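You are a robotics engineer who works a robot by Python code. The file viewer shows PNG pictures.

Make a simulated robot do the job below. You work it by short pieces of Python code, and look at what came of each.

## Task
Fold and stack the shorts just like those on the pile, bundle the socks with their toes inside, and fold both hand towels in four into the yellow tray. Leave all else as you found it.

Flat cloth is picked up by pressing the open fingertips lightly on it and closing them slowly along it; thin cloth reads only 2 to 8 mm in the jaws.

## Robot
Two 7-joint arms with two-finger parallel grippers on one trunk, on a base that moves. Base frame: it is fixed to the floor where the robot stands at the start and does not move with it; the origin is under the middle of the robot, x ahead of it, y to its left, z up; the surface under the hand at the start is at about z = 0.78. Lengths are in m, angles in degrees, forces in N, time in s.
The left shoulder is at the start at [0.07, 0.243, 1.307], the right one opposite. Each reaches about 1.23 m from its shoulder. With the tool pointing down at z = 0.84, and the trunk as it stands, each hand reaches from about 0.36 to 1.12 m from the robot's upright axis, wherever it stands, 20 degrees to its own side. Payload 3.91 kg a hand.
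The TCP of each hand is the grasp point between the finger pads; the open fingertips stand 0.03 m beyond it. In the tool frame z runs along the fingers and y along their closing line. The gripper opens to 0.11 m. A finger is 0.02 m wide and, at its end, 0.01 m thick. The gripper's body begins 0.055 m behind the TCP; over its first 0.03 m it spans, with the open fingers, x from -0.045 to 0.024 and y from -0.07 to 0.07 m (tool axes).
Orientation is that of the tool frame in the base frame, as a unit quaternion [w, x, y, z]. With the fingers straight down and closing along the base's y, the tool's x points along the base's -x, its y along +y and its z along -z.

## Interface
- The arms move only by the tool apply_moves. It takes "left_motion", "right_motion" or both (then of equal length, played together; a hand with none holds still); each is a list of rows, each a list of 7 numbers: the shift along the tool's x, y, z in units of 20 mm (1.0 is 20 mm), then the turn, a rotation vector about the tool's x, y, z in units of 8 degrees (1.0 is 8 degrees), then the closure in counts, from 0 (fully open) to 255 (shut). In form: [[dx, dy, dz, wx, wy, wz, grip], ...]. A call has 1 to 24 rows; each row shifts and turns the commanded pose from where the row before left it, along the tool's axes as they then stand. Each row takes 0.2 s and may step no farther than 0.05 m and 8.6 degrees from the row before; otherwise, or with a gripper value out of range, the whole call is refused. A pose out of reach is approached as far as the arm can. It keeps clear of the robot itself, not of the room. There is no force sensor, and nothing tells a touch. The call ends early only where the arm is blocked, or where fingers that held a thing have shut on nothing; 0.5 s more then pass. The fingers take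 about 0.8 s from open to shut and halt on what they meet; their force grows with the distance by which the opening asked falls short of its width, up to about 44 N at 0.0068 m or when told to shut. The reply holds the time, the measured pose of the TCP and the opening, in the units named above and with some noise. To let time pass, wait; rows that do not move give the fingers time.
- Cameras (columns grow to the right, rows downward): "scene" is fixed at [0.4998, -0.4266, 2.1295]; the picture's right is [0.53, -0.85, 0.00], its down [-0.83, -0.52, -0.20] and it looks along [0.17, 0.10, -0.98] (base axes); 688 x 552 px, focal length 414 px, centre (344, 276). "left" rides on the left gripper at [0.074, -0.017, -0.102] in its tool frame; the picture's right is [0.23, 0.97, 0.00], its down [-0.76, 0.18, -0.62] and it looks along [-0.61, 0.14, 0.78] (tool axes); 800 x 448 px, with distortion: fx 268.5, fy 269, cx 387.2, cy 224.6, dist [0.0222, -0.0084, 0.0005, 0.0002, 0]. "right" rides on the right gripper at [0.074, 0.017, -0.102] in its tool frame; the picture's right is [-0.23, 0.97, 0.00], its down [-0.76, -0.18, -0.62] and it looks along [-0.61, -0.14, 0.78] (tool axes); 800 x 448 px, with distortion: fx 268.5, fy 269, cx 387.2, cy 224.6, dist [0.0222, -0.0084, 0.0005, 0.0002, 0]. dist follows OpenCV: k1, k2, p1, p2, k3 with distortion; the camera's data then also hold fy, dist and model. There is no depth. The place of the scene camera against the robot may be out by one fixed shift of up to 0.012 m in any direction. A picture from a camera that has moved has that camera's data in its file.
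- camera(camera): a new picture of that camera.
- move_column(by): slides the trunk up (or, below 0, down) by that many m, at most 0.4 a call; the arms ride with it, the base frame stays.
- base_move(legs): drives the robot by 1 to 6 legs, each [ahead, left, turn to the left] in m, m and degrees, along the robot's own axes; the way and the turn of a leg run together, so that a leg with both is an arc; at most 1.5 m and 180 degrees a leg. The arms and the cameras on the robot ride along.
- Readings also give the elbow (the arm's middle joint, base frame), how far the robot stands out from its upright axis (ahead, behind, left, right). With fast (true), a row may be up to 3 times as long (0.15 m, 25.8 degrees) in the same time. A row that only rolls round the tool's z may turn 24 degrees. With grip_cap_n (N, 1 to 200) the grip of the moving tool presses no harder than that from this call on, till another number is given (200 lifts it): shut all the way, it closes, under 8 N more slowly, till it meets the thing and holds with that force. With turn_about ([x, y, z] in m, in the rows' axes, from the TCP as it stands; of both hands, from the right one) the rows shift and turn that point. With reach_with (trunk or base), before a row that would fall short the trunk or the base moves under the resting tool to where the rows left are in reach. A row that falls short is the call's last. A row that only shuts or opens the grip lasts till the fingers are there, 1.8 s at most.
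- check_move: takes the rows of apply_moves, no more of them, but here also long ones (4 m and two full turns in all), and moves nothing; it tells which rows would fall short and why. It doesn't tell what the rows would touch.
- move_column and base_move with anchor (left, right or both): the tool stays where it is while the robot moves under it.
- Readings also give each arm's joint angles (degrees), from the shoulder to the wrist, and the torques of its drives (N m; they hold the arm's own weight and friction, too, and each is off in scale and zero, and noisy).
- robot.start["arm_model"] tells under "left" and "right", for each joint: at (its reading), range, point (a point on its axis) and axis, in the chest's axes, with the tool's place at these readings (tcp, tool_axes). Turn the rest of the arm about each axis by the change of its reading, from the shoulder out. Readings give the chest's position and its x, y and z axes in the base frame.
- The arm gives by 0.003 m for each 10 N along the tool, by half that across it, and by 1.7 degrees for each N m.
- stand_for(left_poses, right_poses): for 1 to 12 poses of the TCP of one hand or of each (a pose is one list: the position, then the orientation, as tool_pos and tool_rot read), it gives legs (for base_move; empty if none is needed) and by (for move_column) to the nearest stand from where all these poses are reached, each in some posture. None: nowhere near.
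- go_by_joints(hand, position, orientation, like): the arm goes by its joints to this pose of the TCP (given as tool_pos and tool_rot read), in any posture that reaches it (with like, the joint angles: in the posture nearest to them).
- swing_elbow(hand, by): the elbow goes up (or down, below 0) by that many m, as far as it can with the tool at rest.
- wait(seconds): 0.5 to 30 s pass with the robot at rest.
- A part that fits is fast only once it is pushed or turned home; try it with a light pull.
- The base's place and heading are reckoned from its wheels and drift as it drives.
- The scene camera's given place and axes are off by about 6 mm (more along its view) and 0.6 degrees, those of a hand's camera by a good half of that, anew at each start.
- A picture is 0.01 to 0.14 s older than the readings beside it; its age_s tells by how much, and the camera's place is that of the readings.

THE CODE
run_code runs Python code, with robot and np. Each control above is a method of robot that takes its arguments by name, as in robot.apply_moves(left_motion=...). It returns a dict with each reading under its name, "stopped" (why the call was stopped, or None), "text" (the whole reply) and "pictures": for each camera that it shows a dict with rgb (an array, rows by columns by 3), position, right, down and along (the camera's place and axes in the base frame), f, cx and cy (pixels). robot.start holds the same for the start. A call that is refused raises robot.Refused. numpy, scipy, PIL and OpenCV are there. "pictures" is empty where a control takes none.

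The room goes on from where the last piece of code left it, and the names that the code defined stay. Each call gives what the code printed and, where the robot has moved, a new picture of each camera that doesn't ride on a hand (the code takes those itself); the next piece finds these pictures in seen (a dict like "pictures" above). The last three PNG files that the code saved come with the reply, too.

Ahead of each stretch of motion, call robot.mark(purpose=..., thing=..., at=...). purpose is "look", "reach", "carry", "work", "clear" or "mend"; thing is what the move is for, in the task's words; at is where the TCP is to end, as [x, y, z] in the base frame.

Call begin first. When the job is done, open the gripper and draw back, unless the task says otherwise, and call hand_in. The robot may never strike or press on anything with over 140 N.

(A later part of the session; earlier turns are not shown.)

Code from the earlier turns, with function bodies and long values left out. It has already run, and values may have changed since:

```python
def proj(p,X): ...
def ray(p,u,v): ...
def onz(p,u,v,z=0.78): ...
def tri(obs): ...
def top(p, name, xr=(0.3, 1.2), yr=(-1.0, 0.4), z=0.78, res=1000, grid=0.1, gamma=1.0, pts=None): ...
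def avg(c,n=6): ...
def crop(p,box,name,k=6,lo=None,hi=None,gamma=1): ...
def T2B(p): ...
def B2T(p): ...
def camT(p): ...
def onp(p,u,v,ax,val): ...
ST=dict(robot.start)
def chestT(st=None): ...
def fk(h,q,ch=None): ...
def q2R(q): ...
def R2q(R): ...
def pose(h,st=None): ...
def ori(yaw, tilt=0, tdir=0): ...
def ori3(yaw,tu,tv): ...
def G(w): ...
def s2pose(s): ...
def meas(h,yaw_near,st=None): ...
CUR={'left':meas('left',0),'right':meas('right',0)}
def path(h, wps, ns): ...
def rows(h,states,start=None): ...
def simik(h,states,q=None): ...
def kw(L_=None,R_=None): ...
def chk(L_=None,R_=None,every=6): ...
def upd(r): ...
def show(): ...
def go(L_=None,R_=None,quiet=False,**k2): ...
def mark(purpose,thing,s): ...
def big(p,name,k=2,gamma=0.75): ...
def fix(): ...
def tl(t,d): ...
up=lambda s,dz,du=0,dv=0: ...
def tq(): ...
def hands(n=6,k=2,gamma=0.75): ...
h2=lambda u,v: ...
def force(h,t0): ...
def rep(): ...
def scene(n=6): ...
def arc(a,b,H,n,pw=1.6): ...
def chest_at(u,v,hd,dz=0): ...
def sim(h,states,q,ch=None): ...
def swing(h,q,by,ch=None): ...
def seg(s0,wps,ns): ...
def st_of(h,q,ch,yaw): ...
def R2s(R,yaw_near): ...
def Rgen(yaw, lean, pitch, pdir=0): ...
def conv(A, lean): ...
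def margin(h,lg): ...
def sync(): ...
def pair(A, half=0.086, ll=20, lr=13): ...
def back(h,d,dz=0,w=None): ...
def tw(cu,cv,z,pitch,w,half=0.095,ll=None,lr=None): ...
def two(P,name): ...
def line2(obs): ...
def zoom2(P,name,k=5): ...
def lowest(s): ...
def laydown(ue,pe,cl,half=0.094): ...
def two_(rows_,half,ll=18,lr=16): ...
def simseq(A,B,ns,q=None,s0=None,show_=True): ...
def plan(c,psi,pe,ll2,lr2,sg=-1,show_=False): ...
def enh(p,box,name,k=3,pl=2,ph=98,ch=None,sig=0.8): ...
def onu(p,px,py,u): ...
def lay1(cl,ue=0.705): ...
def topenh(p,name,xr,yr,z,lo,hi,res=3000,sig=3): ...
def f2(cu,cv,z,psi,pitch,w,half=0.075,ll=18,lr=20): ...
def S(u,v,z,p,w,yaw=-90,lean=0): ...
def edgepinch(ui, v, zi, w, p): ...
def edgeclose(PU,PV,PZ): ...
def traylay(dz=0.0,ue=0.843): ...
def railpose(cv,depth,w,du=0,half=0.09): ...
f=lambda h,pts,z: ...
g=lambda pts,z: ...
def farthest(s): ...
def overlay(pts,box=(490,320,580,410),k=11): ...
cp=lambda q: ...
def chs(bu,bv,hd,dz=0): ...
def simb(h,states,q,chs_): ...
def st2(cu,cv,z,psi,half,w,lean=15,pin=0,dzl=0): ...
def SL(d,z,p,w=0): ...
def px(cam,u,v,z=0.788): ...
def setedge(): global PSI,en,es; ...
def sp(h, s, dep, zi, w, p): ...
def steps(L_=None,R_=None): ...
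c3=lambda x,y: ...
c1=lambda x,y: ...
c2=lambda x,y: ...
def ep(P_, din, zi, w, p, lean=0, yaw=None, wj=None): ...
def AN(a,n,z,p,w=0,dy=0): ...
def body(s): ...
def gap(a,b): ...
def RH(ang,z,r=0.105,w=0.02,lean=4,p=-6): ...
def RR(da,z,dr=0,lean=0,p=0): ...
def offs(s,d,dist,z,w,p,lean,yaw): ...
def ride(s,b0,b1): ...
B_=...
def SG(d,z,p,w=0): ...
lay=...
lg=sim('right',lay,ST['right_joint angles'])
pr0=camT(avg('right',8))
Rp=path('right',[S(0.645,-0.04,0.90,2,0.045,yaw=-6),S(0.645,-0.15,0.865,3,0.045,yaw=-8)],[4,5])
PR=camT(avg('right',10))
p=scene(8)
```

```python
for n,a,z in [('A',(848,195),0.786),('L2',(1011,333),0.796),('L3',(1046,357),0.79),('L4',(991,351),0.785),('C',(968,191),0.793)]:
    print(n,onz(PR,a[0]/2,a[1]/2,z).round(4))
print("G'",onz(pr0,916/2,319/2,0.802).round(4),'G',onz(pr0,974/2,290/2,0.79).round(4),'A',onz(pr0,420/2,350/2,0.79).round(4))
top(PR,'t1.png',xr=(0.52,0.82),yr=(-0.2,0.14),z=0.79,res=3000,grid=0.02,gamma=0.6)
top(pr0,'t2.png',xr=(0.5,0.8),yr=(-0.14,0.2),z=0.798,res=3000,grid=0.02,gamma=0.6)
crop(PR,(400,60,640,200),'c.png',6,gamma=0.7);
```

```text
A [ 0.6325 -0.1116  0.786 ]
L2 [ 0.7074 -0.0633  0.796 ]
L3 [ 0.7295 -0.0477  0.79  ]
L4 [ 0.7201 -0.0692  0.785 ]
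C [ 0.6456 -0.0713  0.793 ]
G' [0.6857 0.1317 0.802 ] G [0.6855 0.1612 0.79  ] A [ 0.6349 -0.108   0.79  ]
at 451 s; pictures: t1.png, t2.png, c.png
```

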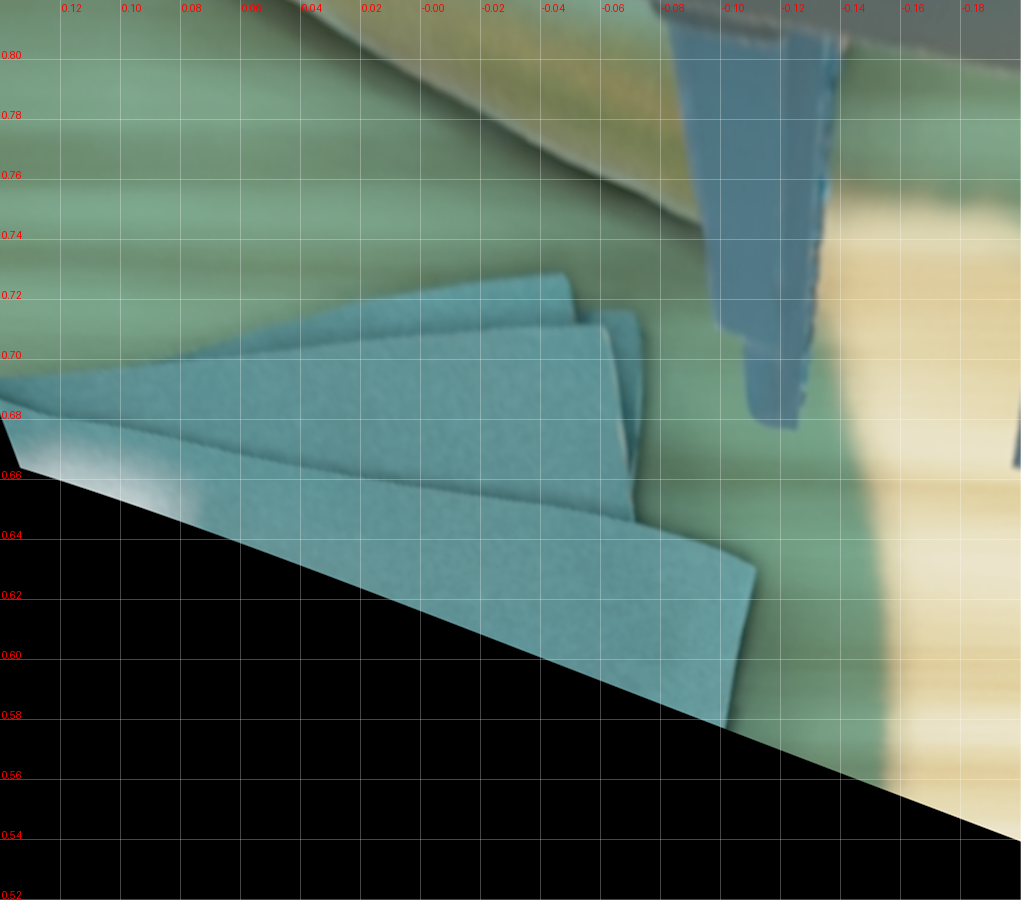

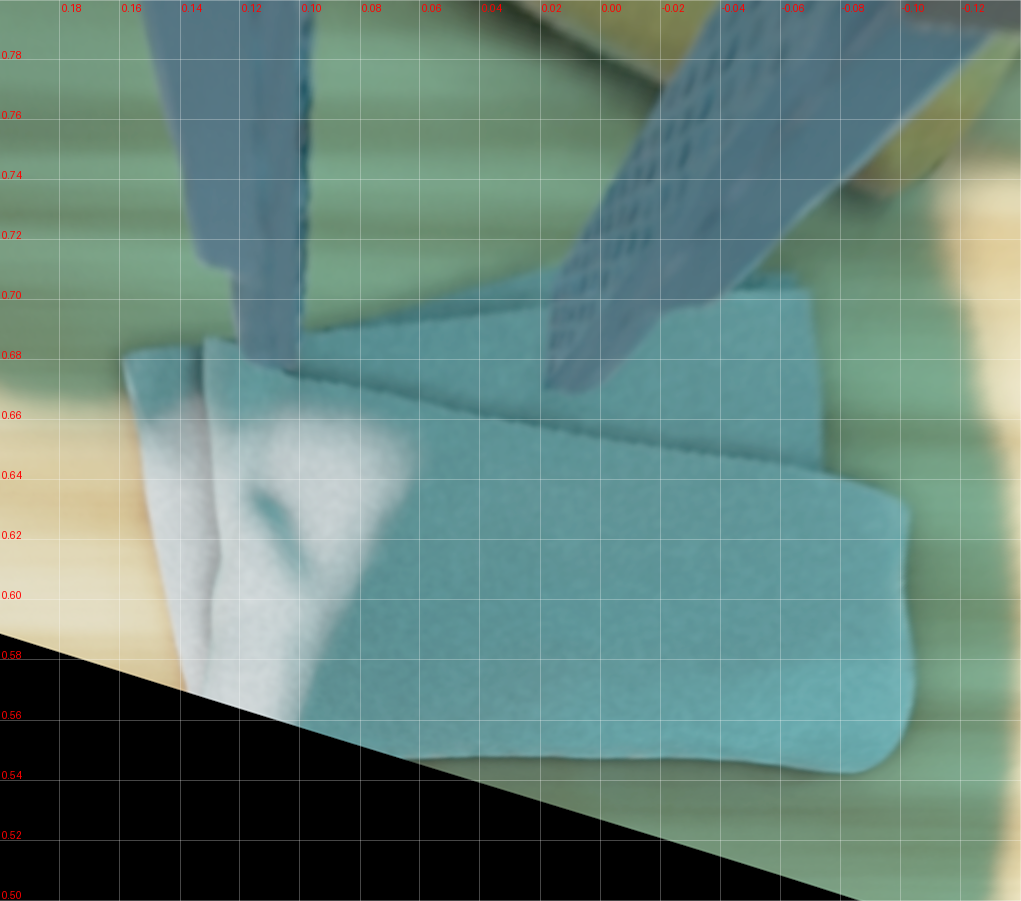

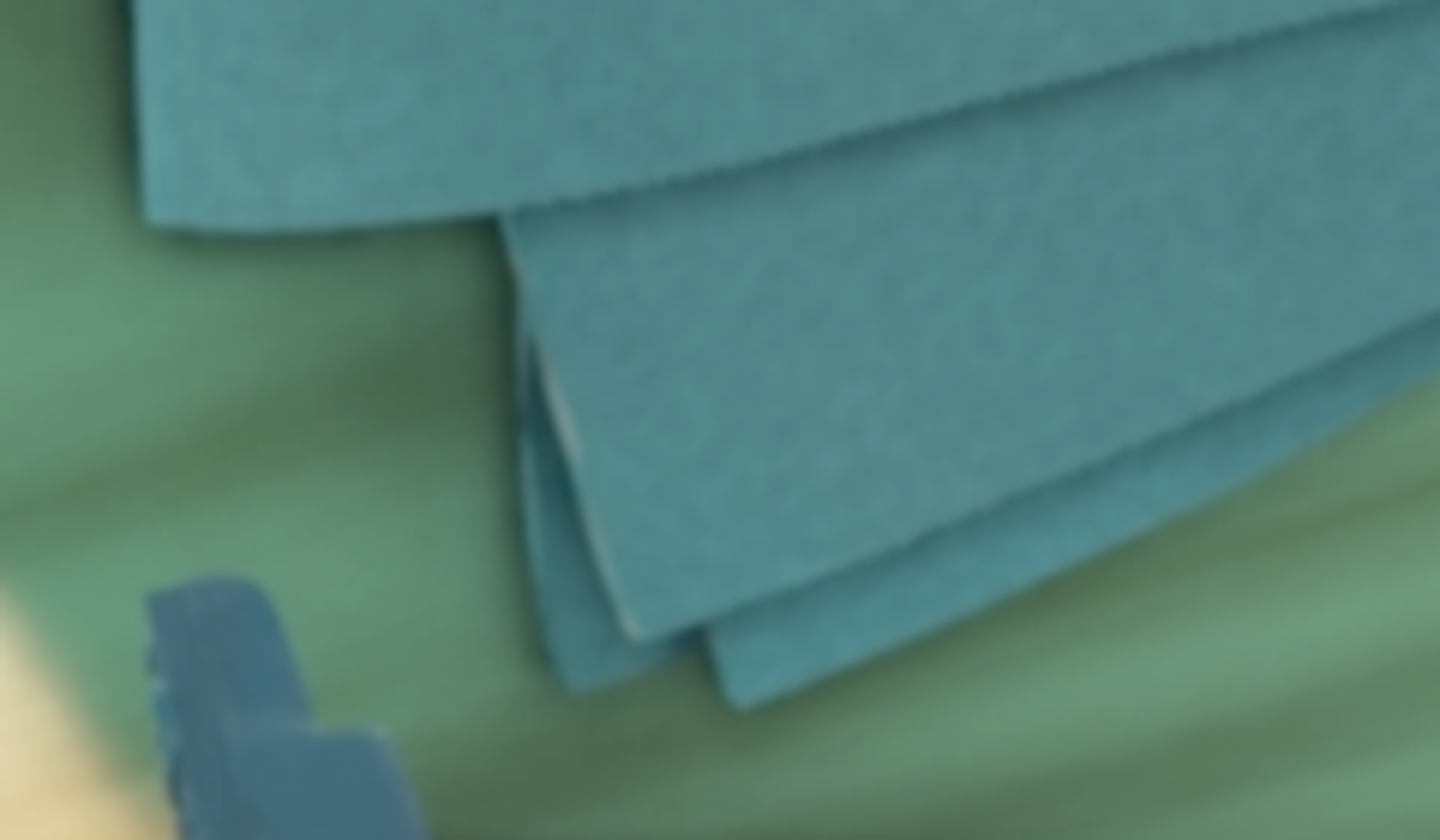

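```python
Ag=np.array([0.6325,-0.1116]);Hg=np.array([0.553,0.132]);P0=np.array([0.6225,-0.0875])
Rp=path('right',[ep(P0,100,0.835,0.045,2.5,yaw=4),ep(P0,100,0.805,0.045,2.5)],[7,4])
wL=S(0.69,0.135,0.86,0,0.04,yaw=78,lean=14)
Lp=path('left',[S(0.82,0.11,0.885,0,0.04,yaw=72,lean=12),wL],[5,6])
steps(Lp,Rp);print(robot.check_move(**kw(Lp,Rp))['text'],min(gap(a,b) for a,b in zip(Lp,Rp)))
print(margin('left',sim('left',Lp,ST['left_joint angles'])),margin('right',sim('right',Rp,ST['right_joint angles'])))
mark('reach','top corner of the grey hand towel',Rp[-1])
go(Lp,Rp)
t0={h:np.array(ST[h+'_joint torques']) for h in CUR}
go(None,path('right',[ep(P0,100,0.789,0.045,2.5),ep(P0,100,0.783,0.045,2.5)],[3,3]),quiet=True);rep()
P=hands(8,gamma=0.6);crop(P['right'],(260,40,560,290),'c3.png',4,gamma=0.7);
```

```text
left_motion 11 max step 0.037 m 1.5 deg
right_motion 11 max step 0.010 m 1.8 deg
every row is in reach 0.12003119270453981
margin [ 79.  54.  29.  25.  67.  52. 115.] elbow zmin 1.28 vmin 0.45 err 0.000 maxdq 5 margin [90. 61. 38. 24. 52. 43. 61.] elbow zmin 1.19 vmin -0.61 err 0.000 maxdq 2
left tip [  0.689    0.1354   0.8613  77.8508  -3.2438 -13.4879   0.0406] err mm [-1.   0.4  1.3] elbow [0.55 0.62 1.29] q [  90.   52. -117.  120.  -97.   54.  -29.]
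right tip [ 0.6264 -0.1089  0.8055  9.9085 -0.5271  2.6981  0.0434] err mm [-0.   0.7  1.5] elbow [ 0.5  -0.58  1.19] q [  77.   38. -108.  119. -112.   70. -111.]
left cmd z 0.8600 meas z 0.8613 err [-0.9  0.5  1.3] F [-1.2  2.5  2.2] w 0.0406
right cmd z 0.7820 meas z 0.7858 err [0.2 0.5 3.8] F [0.9 0.2 4.3] w 0.0434
at 456 s; pictures: scene, a.png, b.png, c3.png
```

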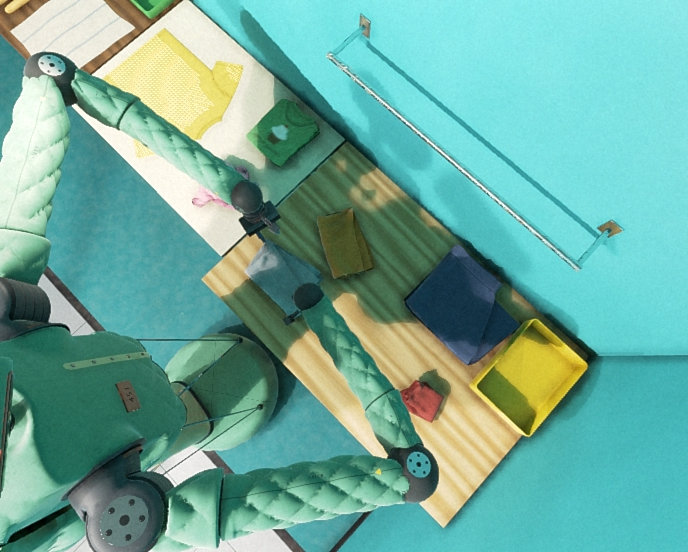

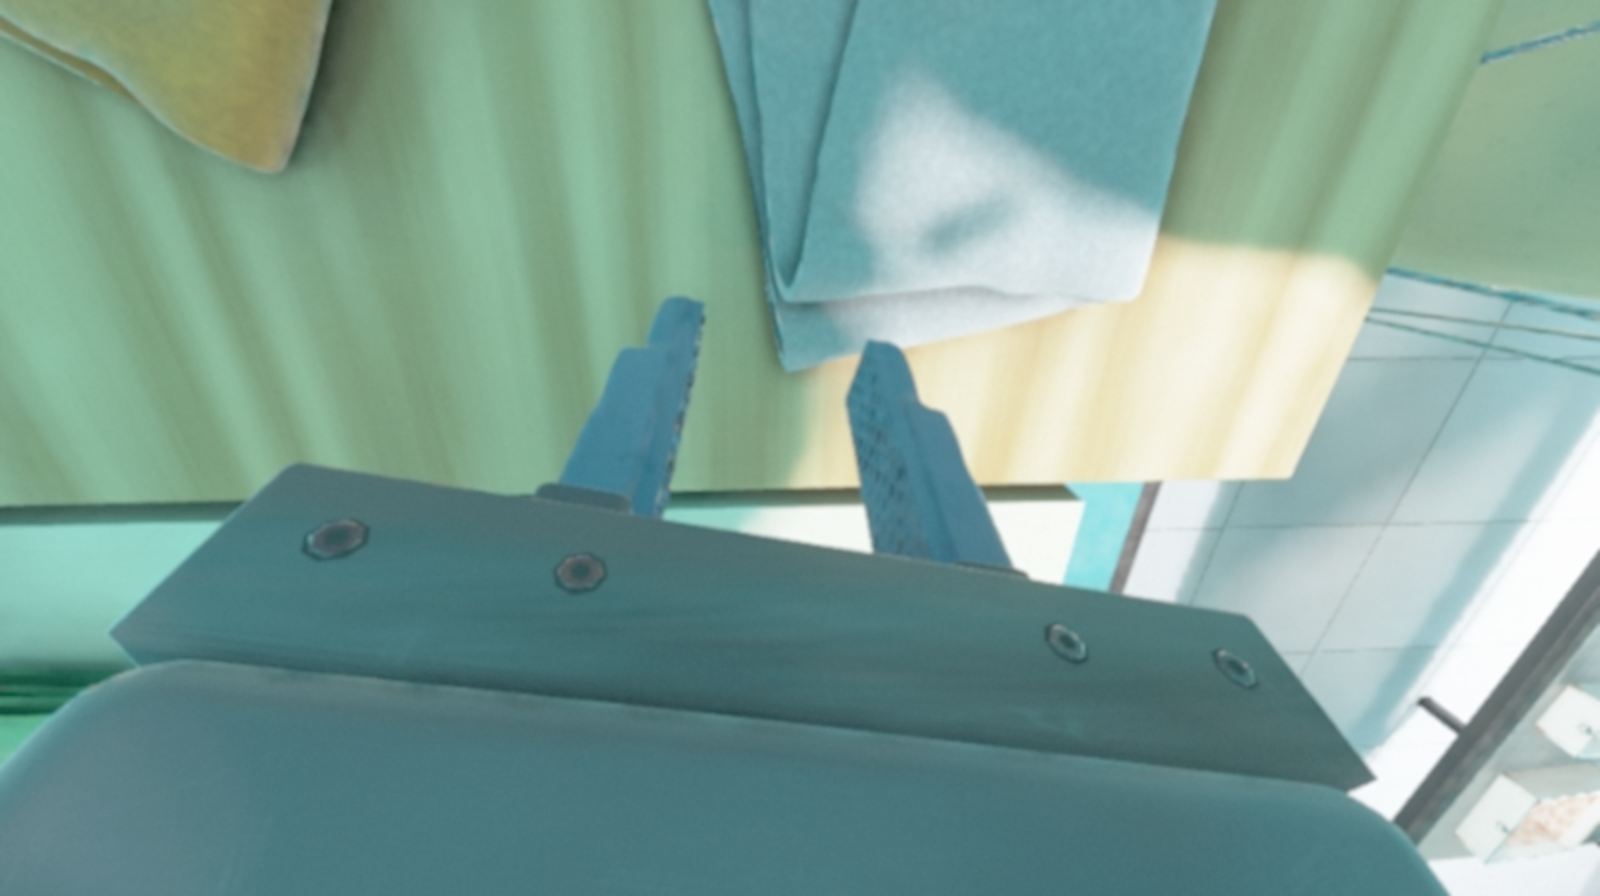

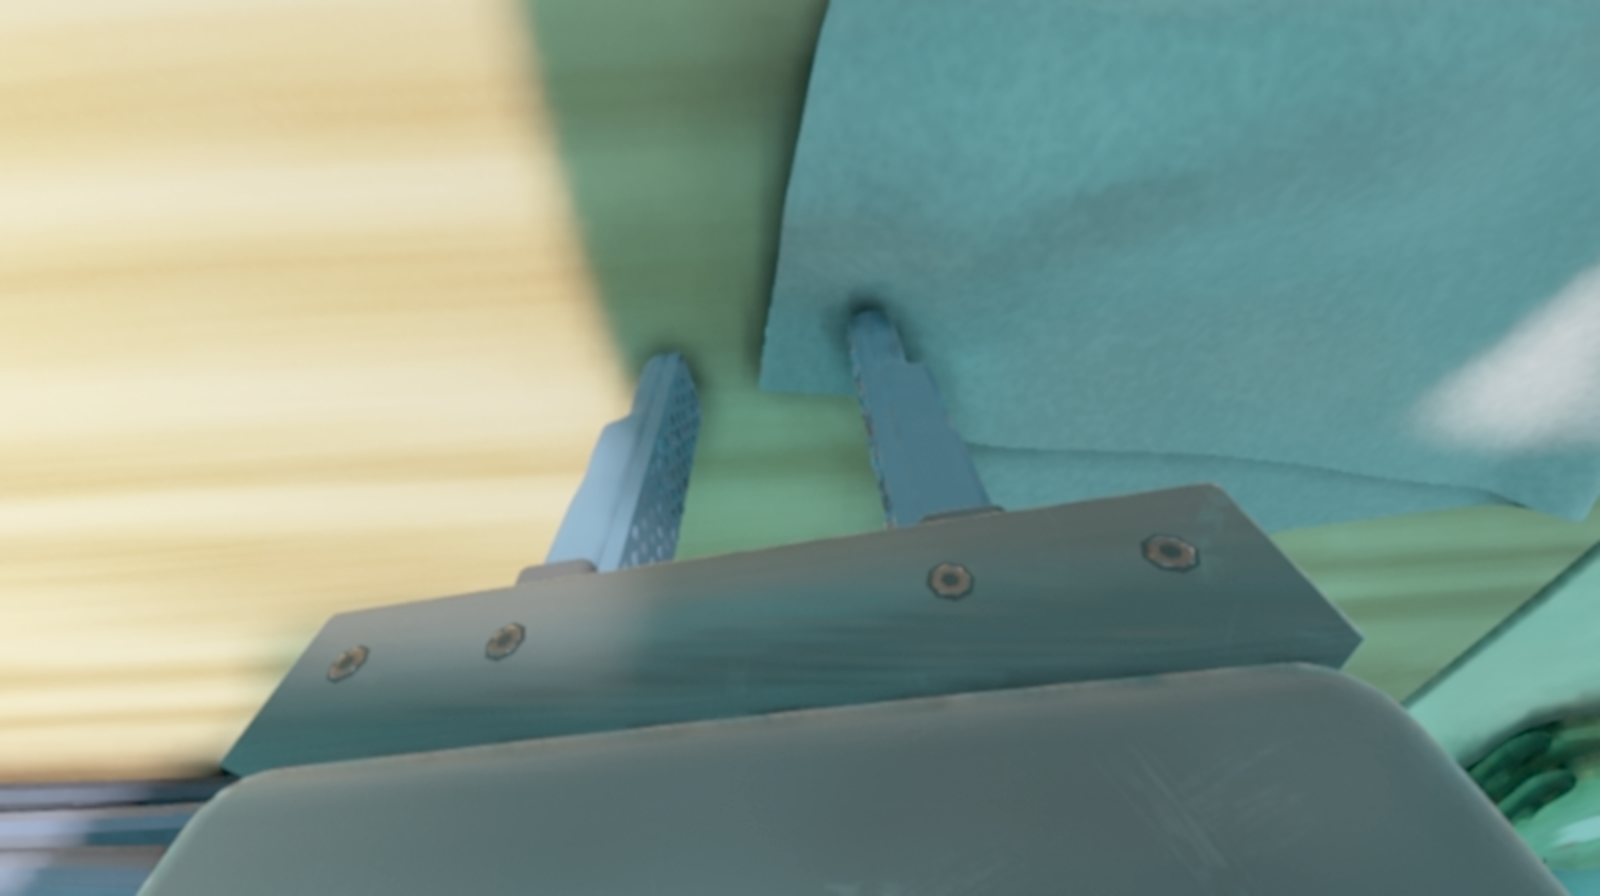

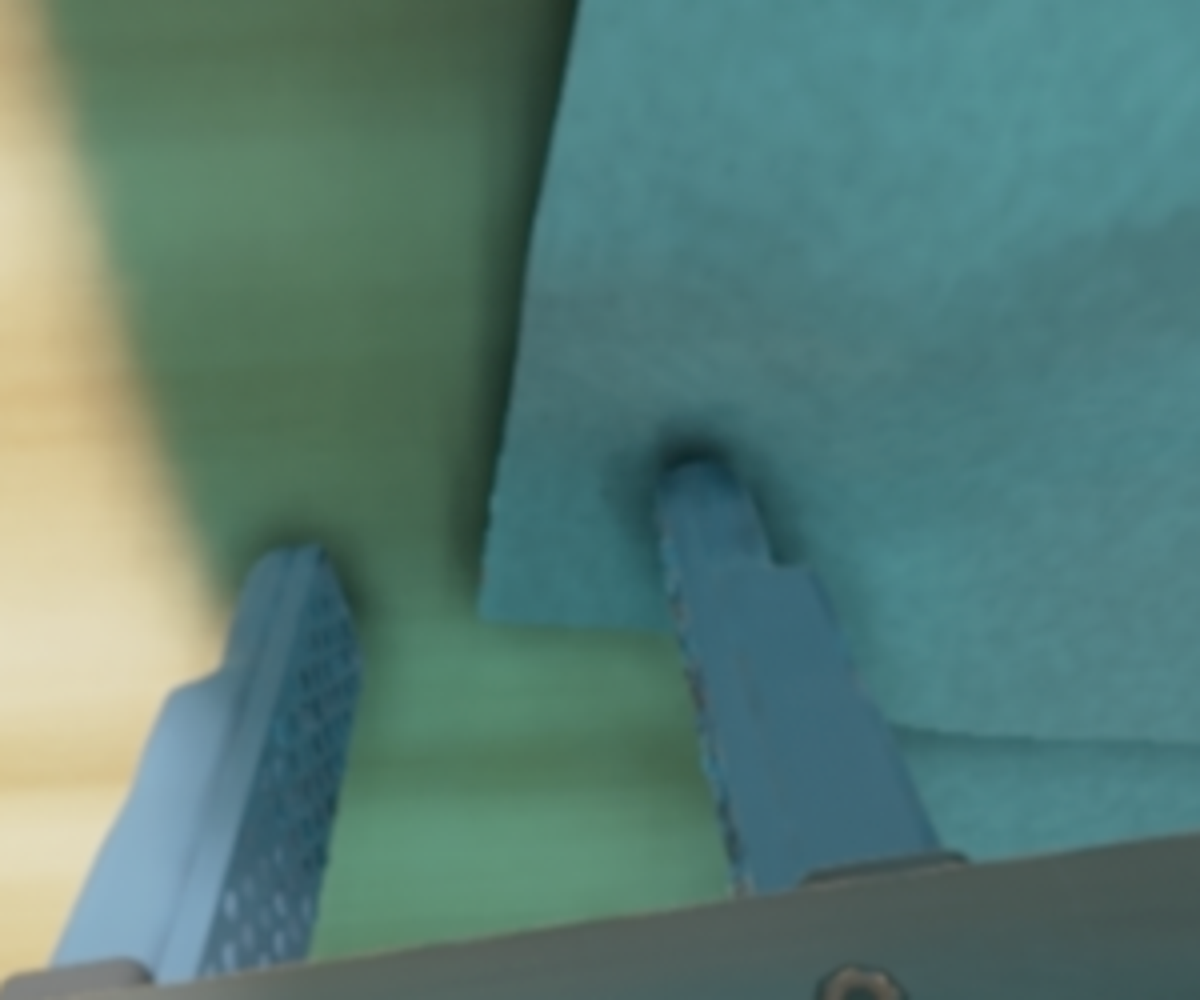

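```python
ws=[0.04,0.035,0.03,0.025,0.02,0.016,0.012,0.008,0.004,0.0];ps=[4,5,5.5,6,7,8,9,10,11,11]
C_=np.array([ep(P0,100,0.783,max(w+0.003,0.006),p_,wj=w) for w,p_ in zip(ws,ps)])
mark('mend','top corner of the grey hand towel',C_[-1])
r=go(None,C_,quiet=True);rep()
if r['stopped']: fix()
PR=camT(avg('right',6));crop(PR,(260,40,560,290),'c3.png',4,gamma=0.7)
top(P['left'],'t1.png',xr=(0.52,0.76),yr=(0.0,0.2),z=0.802,res=4000,grid=0.02,gamma=0.6,pts=[(0.667,0.07),Hg]);
```

```text
left cmd z 0.8600 meas z 0.8615 err [-1.1  0.4  1.5] F [-0.4  1.   0.4] w 0.0406
right cmd z 0.7824 meas z 0.7845 err [-0.3 -0.1  2. ] F [ 0.9 -0.5  2.3] w 0.0022
at 458 s; pictures: scene, c3.png, t1.png
```

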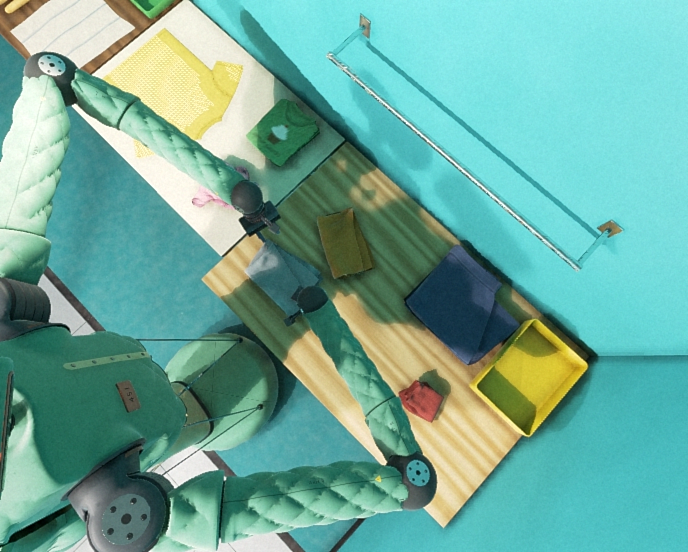

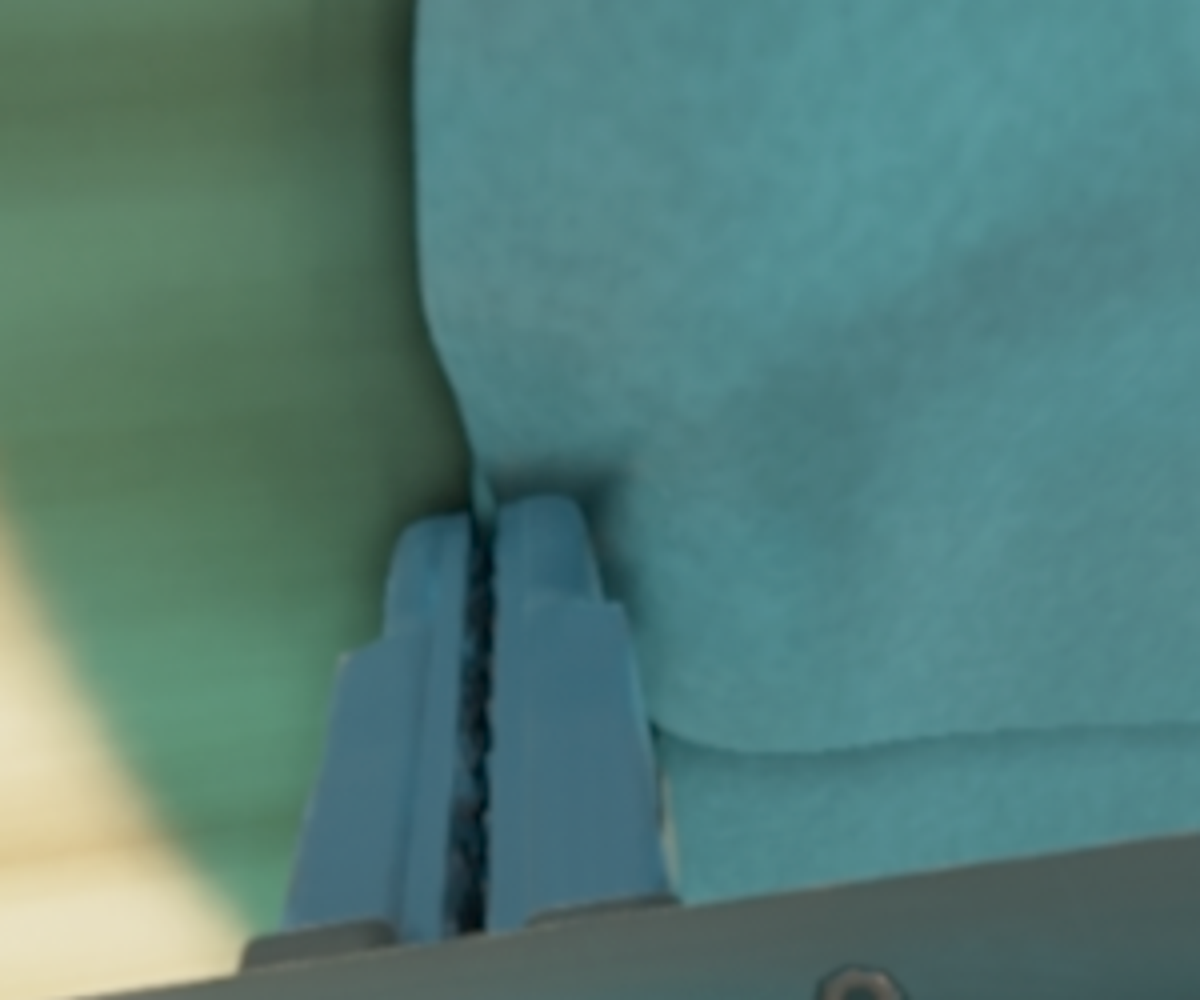

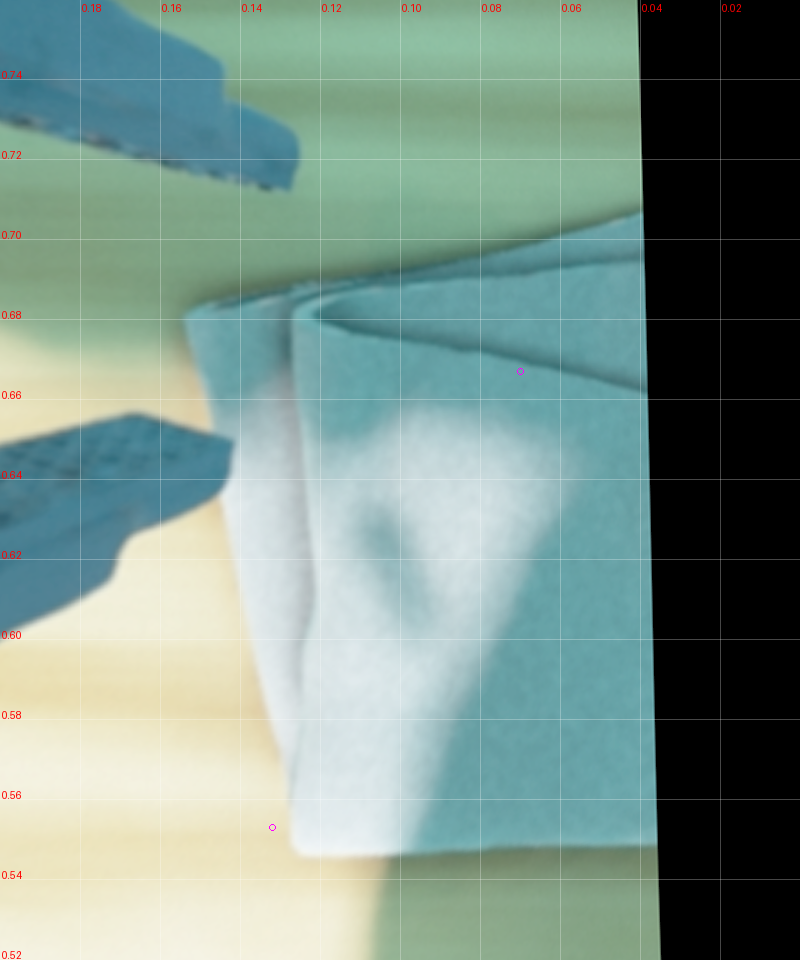

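```python
EL=np.array([-0.001,0.0004,0.0013]);Ee=np.array([0.670,0.072]);dn=np.array([np.cos(np.radians(168)),np.sin(np.radians(168))])
PI=Ee+0.024*dn-EL[:2]
cR0=CUR['right'].copy()
Rp=path('right',[S(cR0[0],cR0[1]+0.001,0.795,18,0,yaw=10),S(cR0[0]+0.002,cR0[1]+0.002,0.808,25,0,yaw=10)],[4,7])
Lp=path('left',[ep(PI+np.array([0.004,0.012]),168,0.825,0.04,-1.5,lean=5),ep(PI,168,0.806,0.04,-1.5,lean=2),ep(PI,168,0.795,0.04,-1.5,lean=2)],[5,3,3])
steps(Lp,Rp);print(robot.check_move(**kw(Lp,Rp))['text'],[round(gap(a,b),3) for a,b in zip(Lp,Rp)])
assert min(gap(a,b) for a,b in zip(Lp,Rp))>0.03
mark('reach','top layer of the grey hand towel',Lp[-1])
go(Lp[:8],Rp[:8],quiet=True);t0={h:np.array(ST[h+'_joint torques']) for h in CUR}
go(Lp[8:],Rp[8:],quiet=True);rep()
P=hands(8,gamma=0.7)
```

```text
left_motion 11 max step 0.017 m 2.3 deg
right_motion 11 max step 0.003 m 2.0 deg
every row is in reach [np.float64(0.108), np.float64(0.089), np.float64(0.072), np.float64(0.057), np.float64(0.046), np.float64(0.037), np.float64(0.029), np.float64(0.024), np.float64(0.024), np.float64(0.022), np.float64(0.021)]
Traceback (most recent call last):
  File "code188", line 7, in <module>
    assert min(gap(a,b) for a,b in zip(Lp,Rp))>0.03
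           ^^^^^^^^^^^^^^^^^^^^^^^^^^^^^^^^^^^^^^^^
AssertionError
at 458 s; pictures: scene
```

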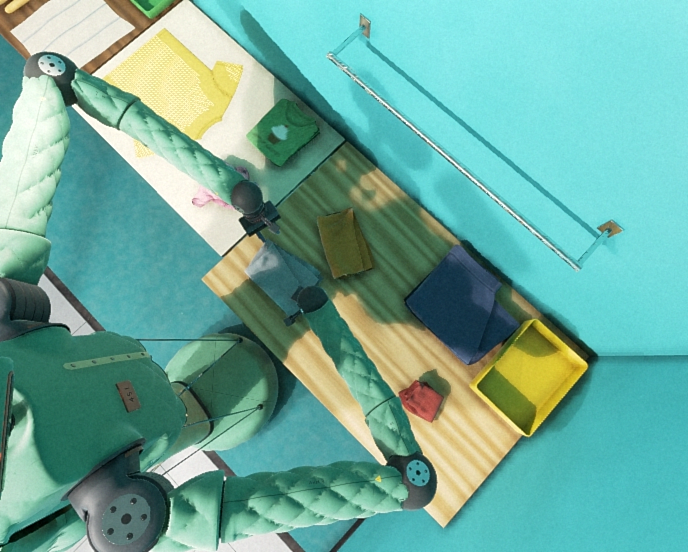

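```python
Ee=np.array([0.6712,0.078]);PI=Ee+0.024*dn-EL[:2]
Rp=path('right',[S(cR0[0],cR0[1]+0.001,0.796,21,0,yaw=10),S(cR0[0]+0.002,cR0[1]+0.002,0.806,32,0,yaw=10)],[4,7])
Lp=path('left',[ep(PI+np.array([0.004,0.012]),168,0.825,0.04,-1.5,lean=8),ep(PI,168,0.806,0.04,-1.5,lean=5),ep(PI,168,0.7953,0.04,-1.5,lean=5)],[5,3,3])
steps(Lp,Rp);print(robot.check_move(**kw(Lp,Rp))['text'],[round(gap(a,b),3) for a,b in zip(Lp,Rp)],margin('right',sim('right',Rp,ST['right_joint angles'])))
assert min(gap(a,b) for a,b in zip(Lp,Rp))>0.03
mark('reach','top layer of the grey hand towel',Lp[-1])
go(Lp[:8],Rp[:8],quiet=True);t0={h:np.array(ST[h+'_joint torques']) for h in CUR}
go(Lp[8:],Rp[8:],quiet=True);rep()
P=hands(8,gamma=0.7)
```

```text
left_motion 11 max step 0.015 m 1.4 deg
right_motion 11 max step 0.004 m 2.8 deg
every row is in reach [np.float64(0.113), np.float64(0.099), np.float64(0.086), np.float64(0.075), np.float64(0.067), np.float64(0.058), np.float64(0.05), np.float64(0.046), np.float64(0.045), np.float64(0.045), np.float64(0.046)] margin [97. 64. 41. 28. 56. 56. 37.] elbow zmin 1.16 vmin -0.63 err 0.000 maxdq 2
left cmd z 0.7958 meas z 0.7968 err [-0.5  0.5  1. ] F [-0.9  1.3  1.5] w 0.0375
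right cmd z 0.8060 meas z 0.8075 err [0.3 0.1 1.5] F [-0.1 -0.   2.1] w 0.0017
at 462 s; pictures: scene, a.png, b.png
```

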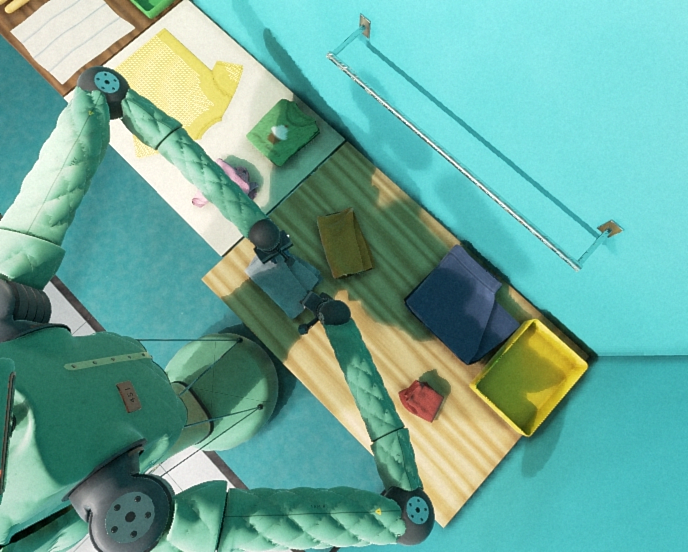

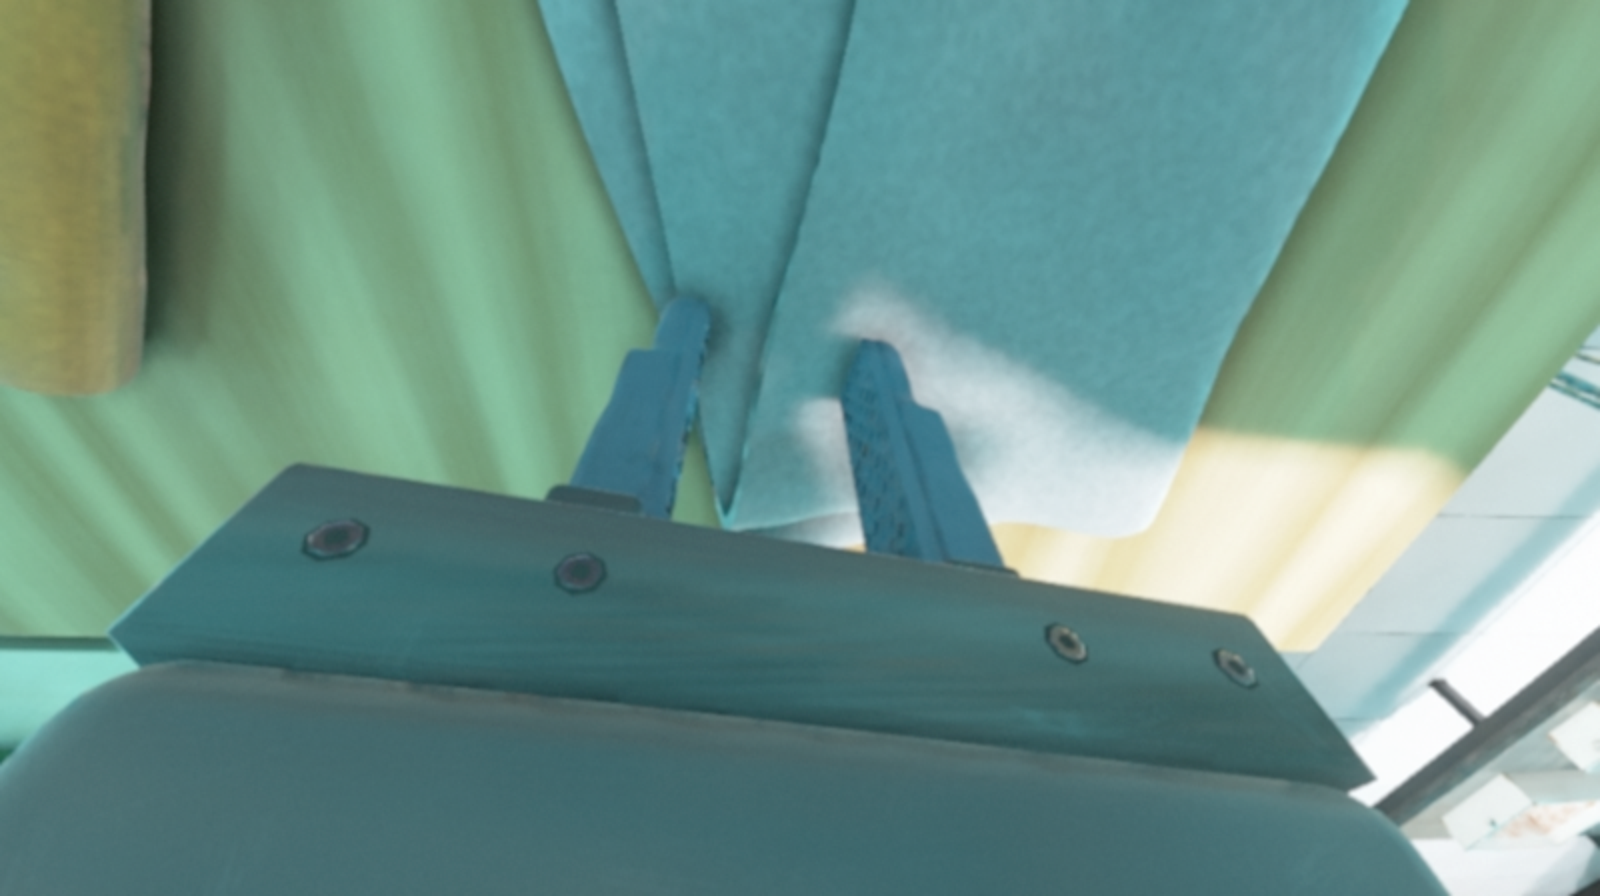

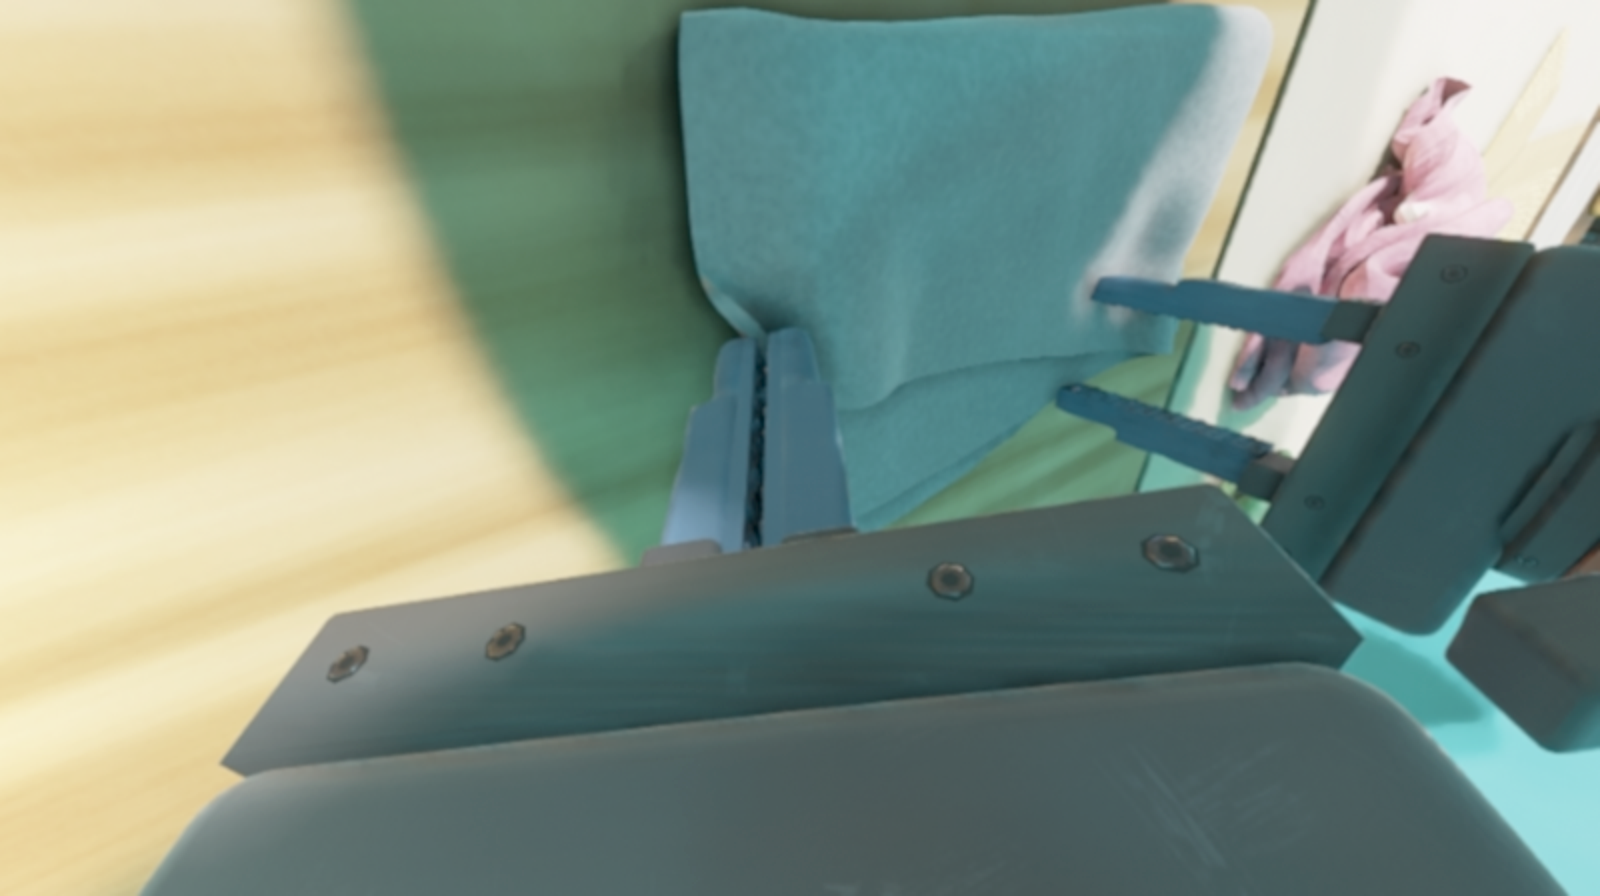

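```python
ws=[0.038,0.034,0.03,0.025,0.02,0.015]
C_=np.array([ep(PI,168,0.7938,w+0.001,-1,wj=w,lean=5) for w in ws])
mark('mend','top layer of the grey hand towel',C_[-1])
go(C_,None,quiet=True);rep()
P=hands(8)
crop(P['right'],(480,90,700,250),'c.png',6,gamma=0.7);crop(P['left'],(280,60,520,280),'d.png',5,gamma=0.7);
```

```text
left cmd z 0.7939 meas z 0.7955 err [-0.1  0.3  1.6] F [1.7 0.6 1.6] w 0.0137
right cmd z 0.8060 meas z 0.8074 err [0.3 0.3 1.4] F [-0.3  0.9  0.7] w 0.0017
at 464 s; pictures: scene, b.png, c.png, d.png
```

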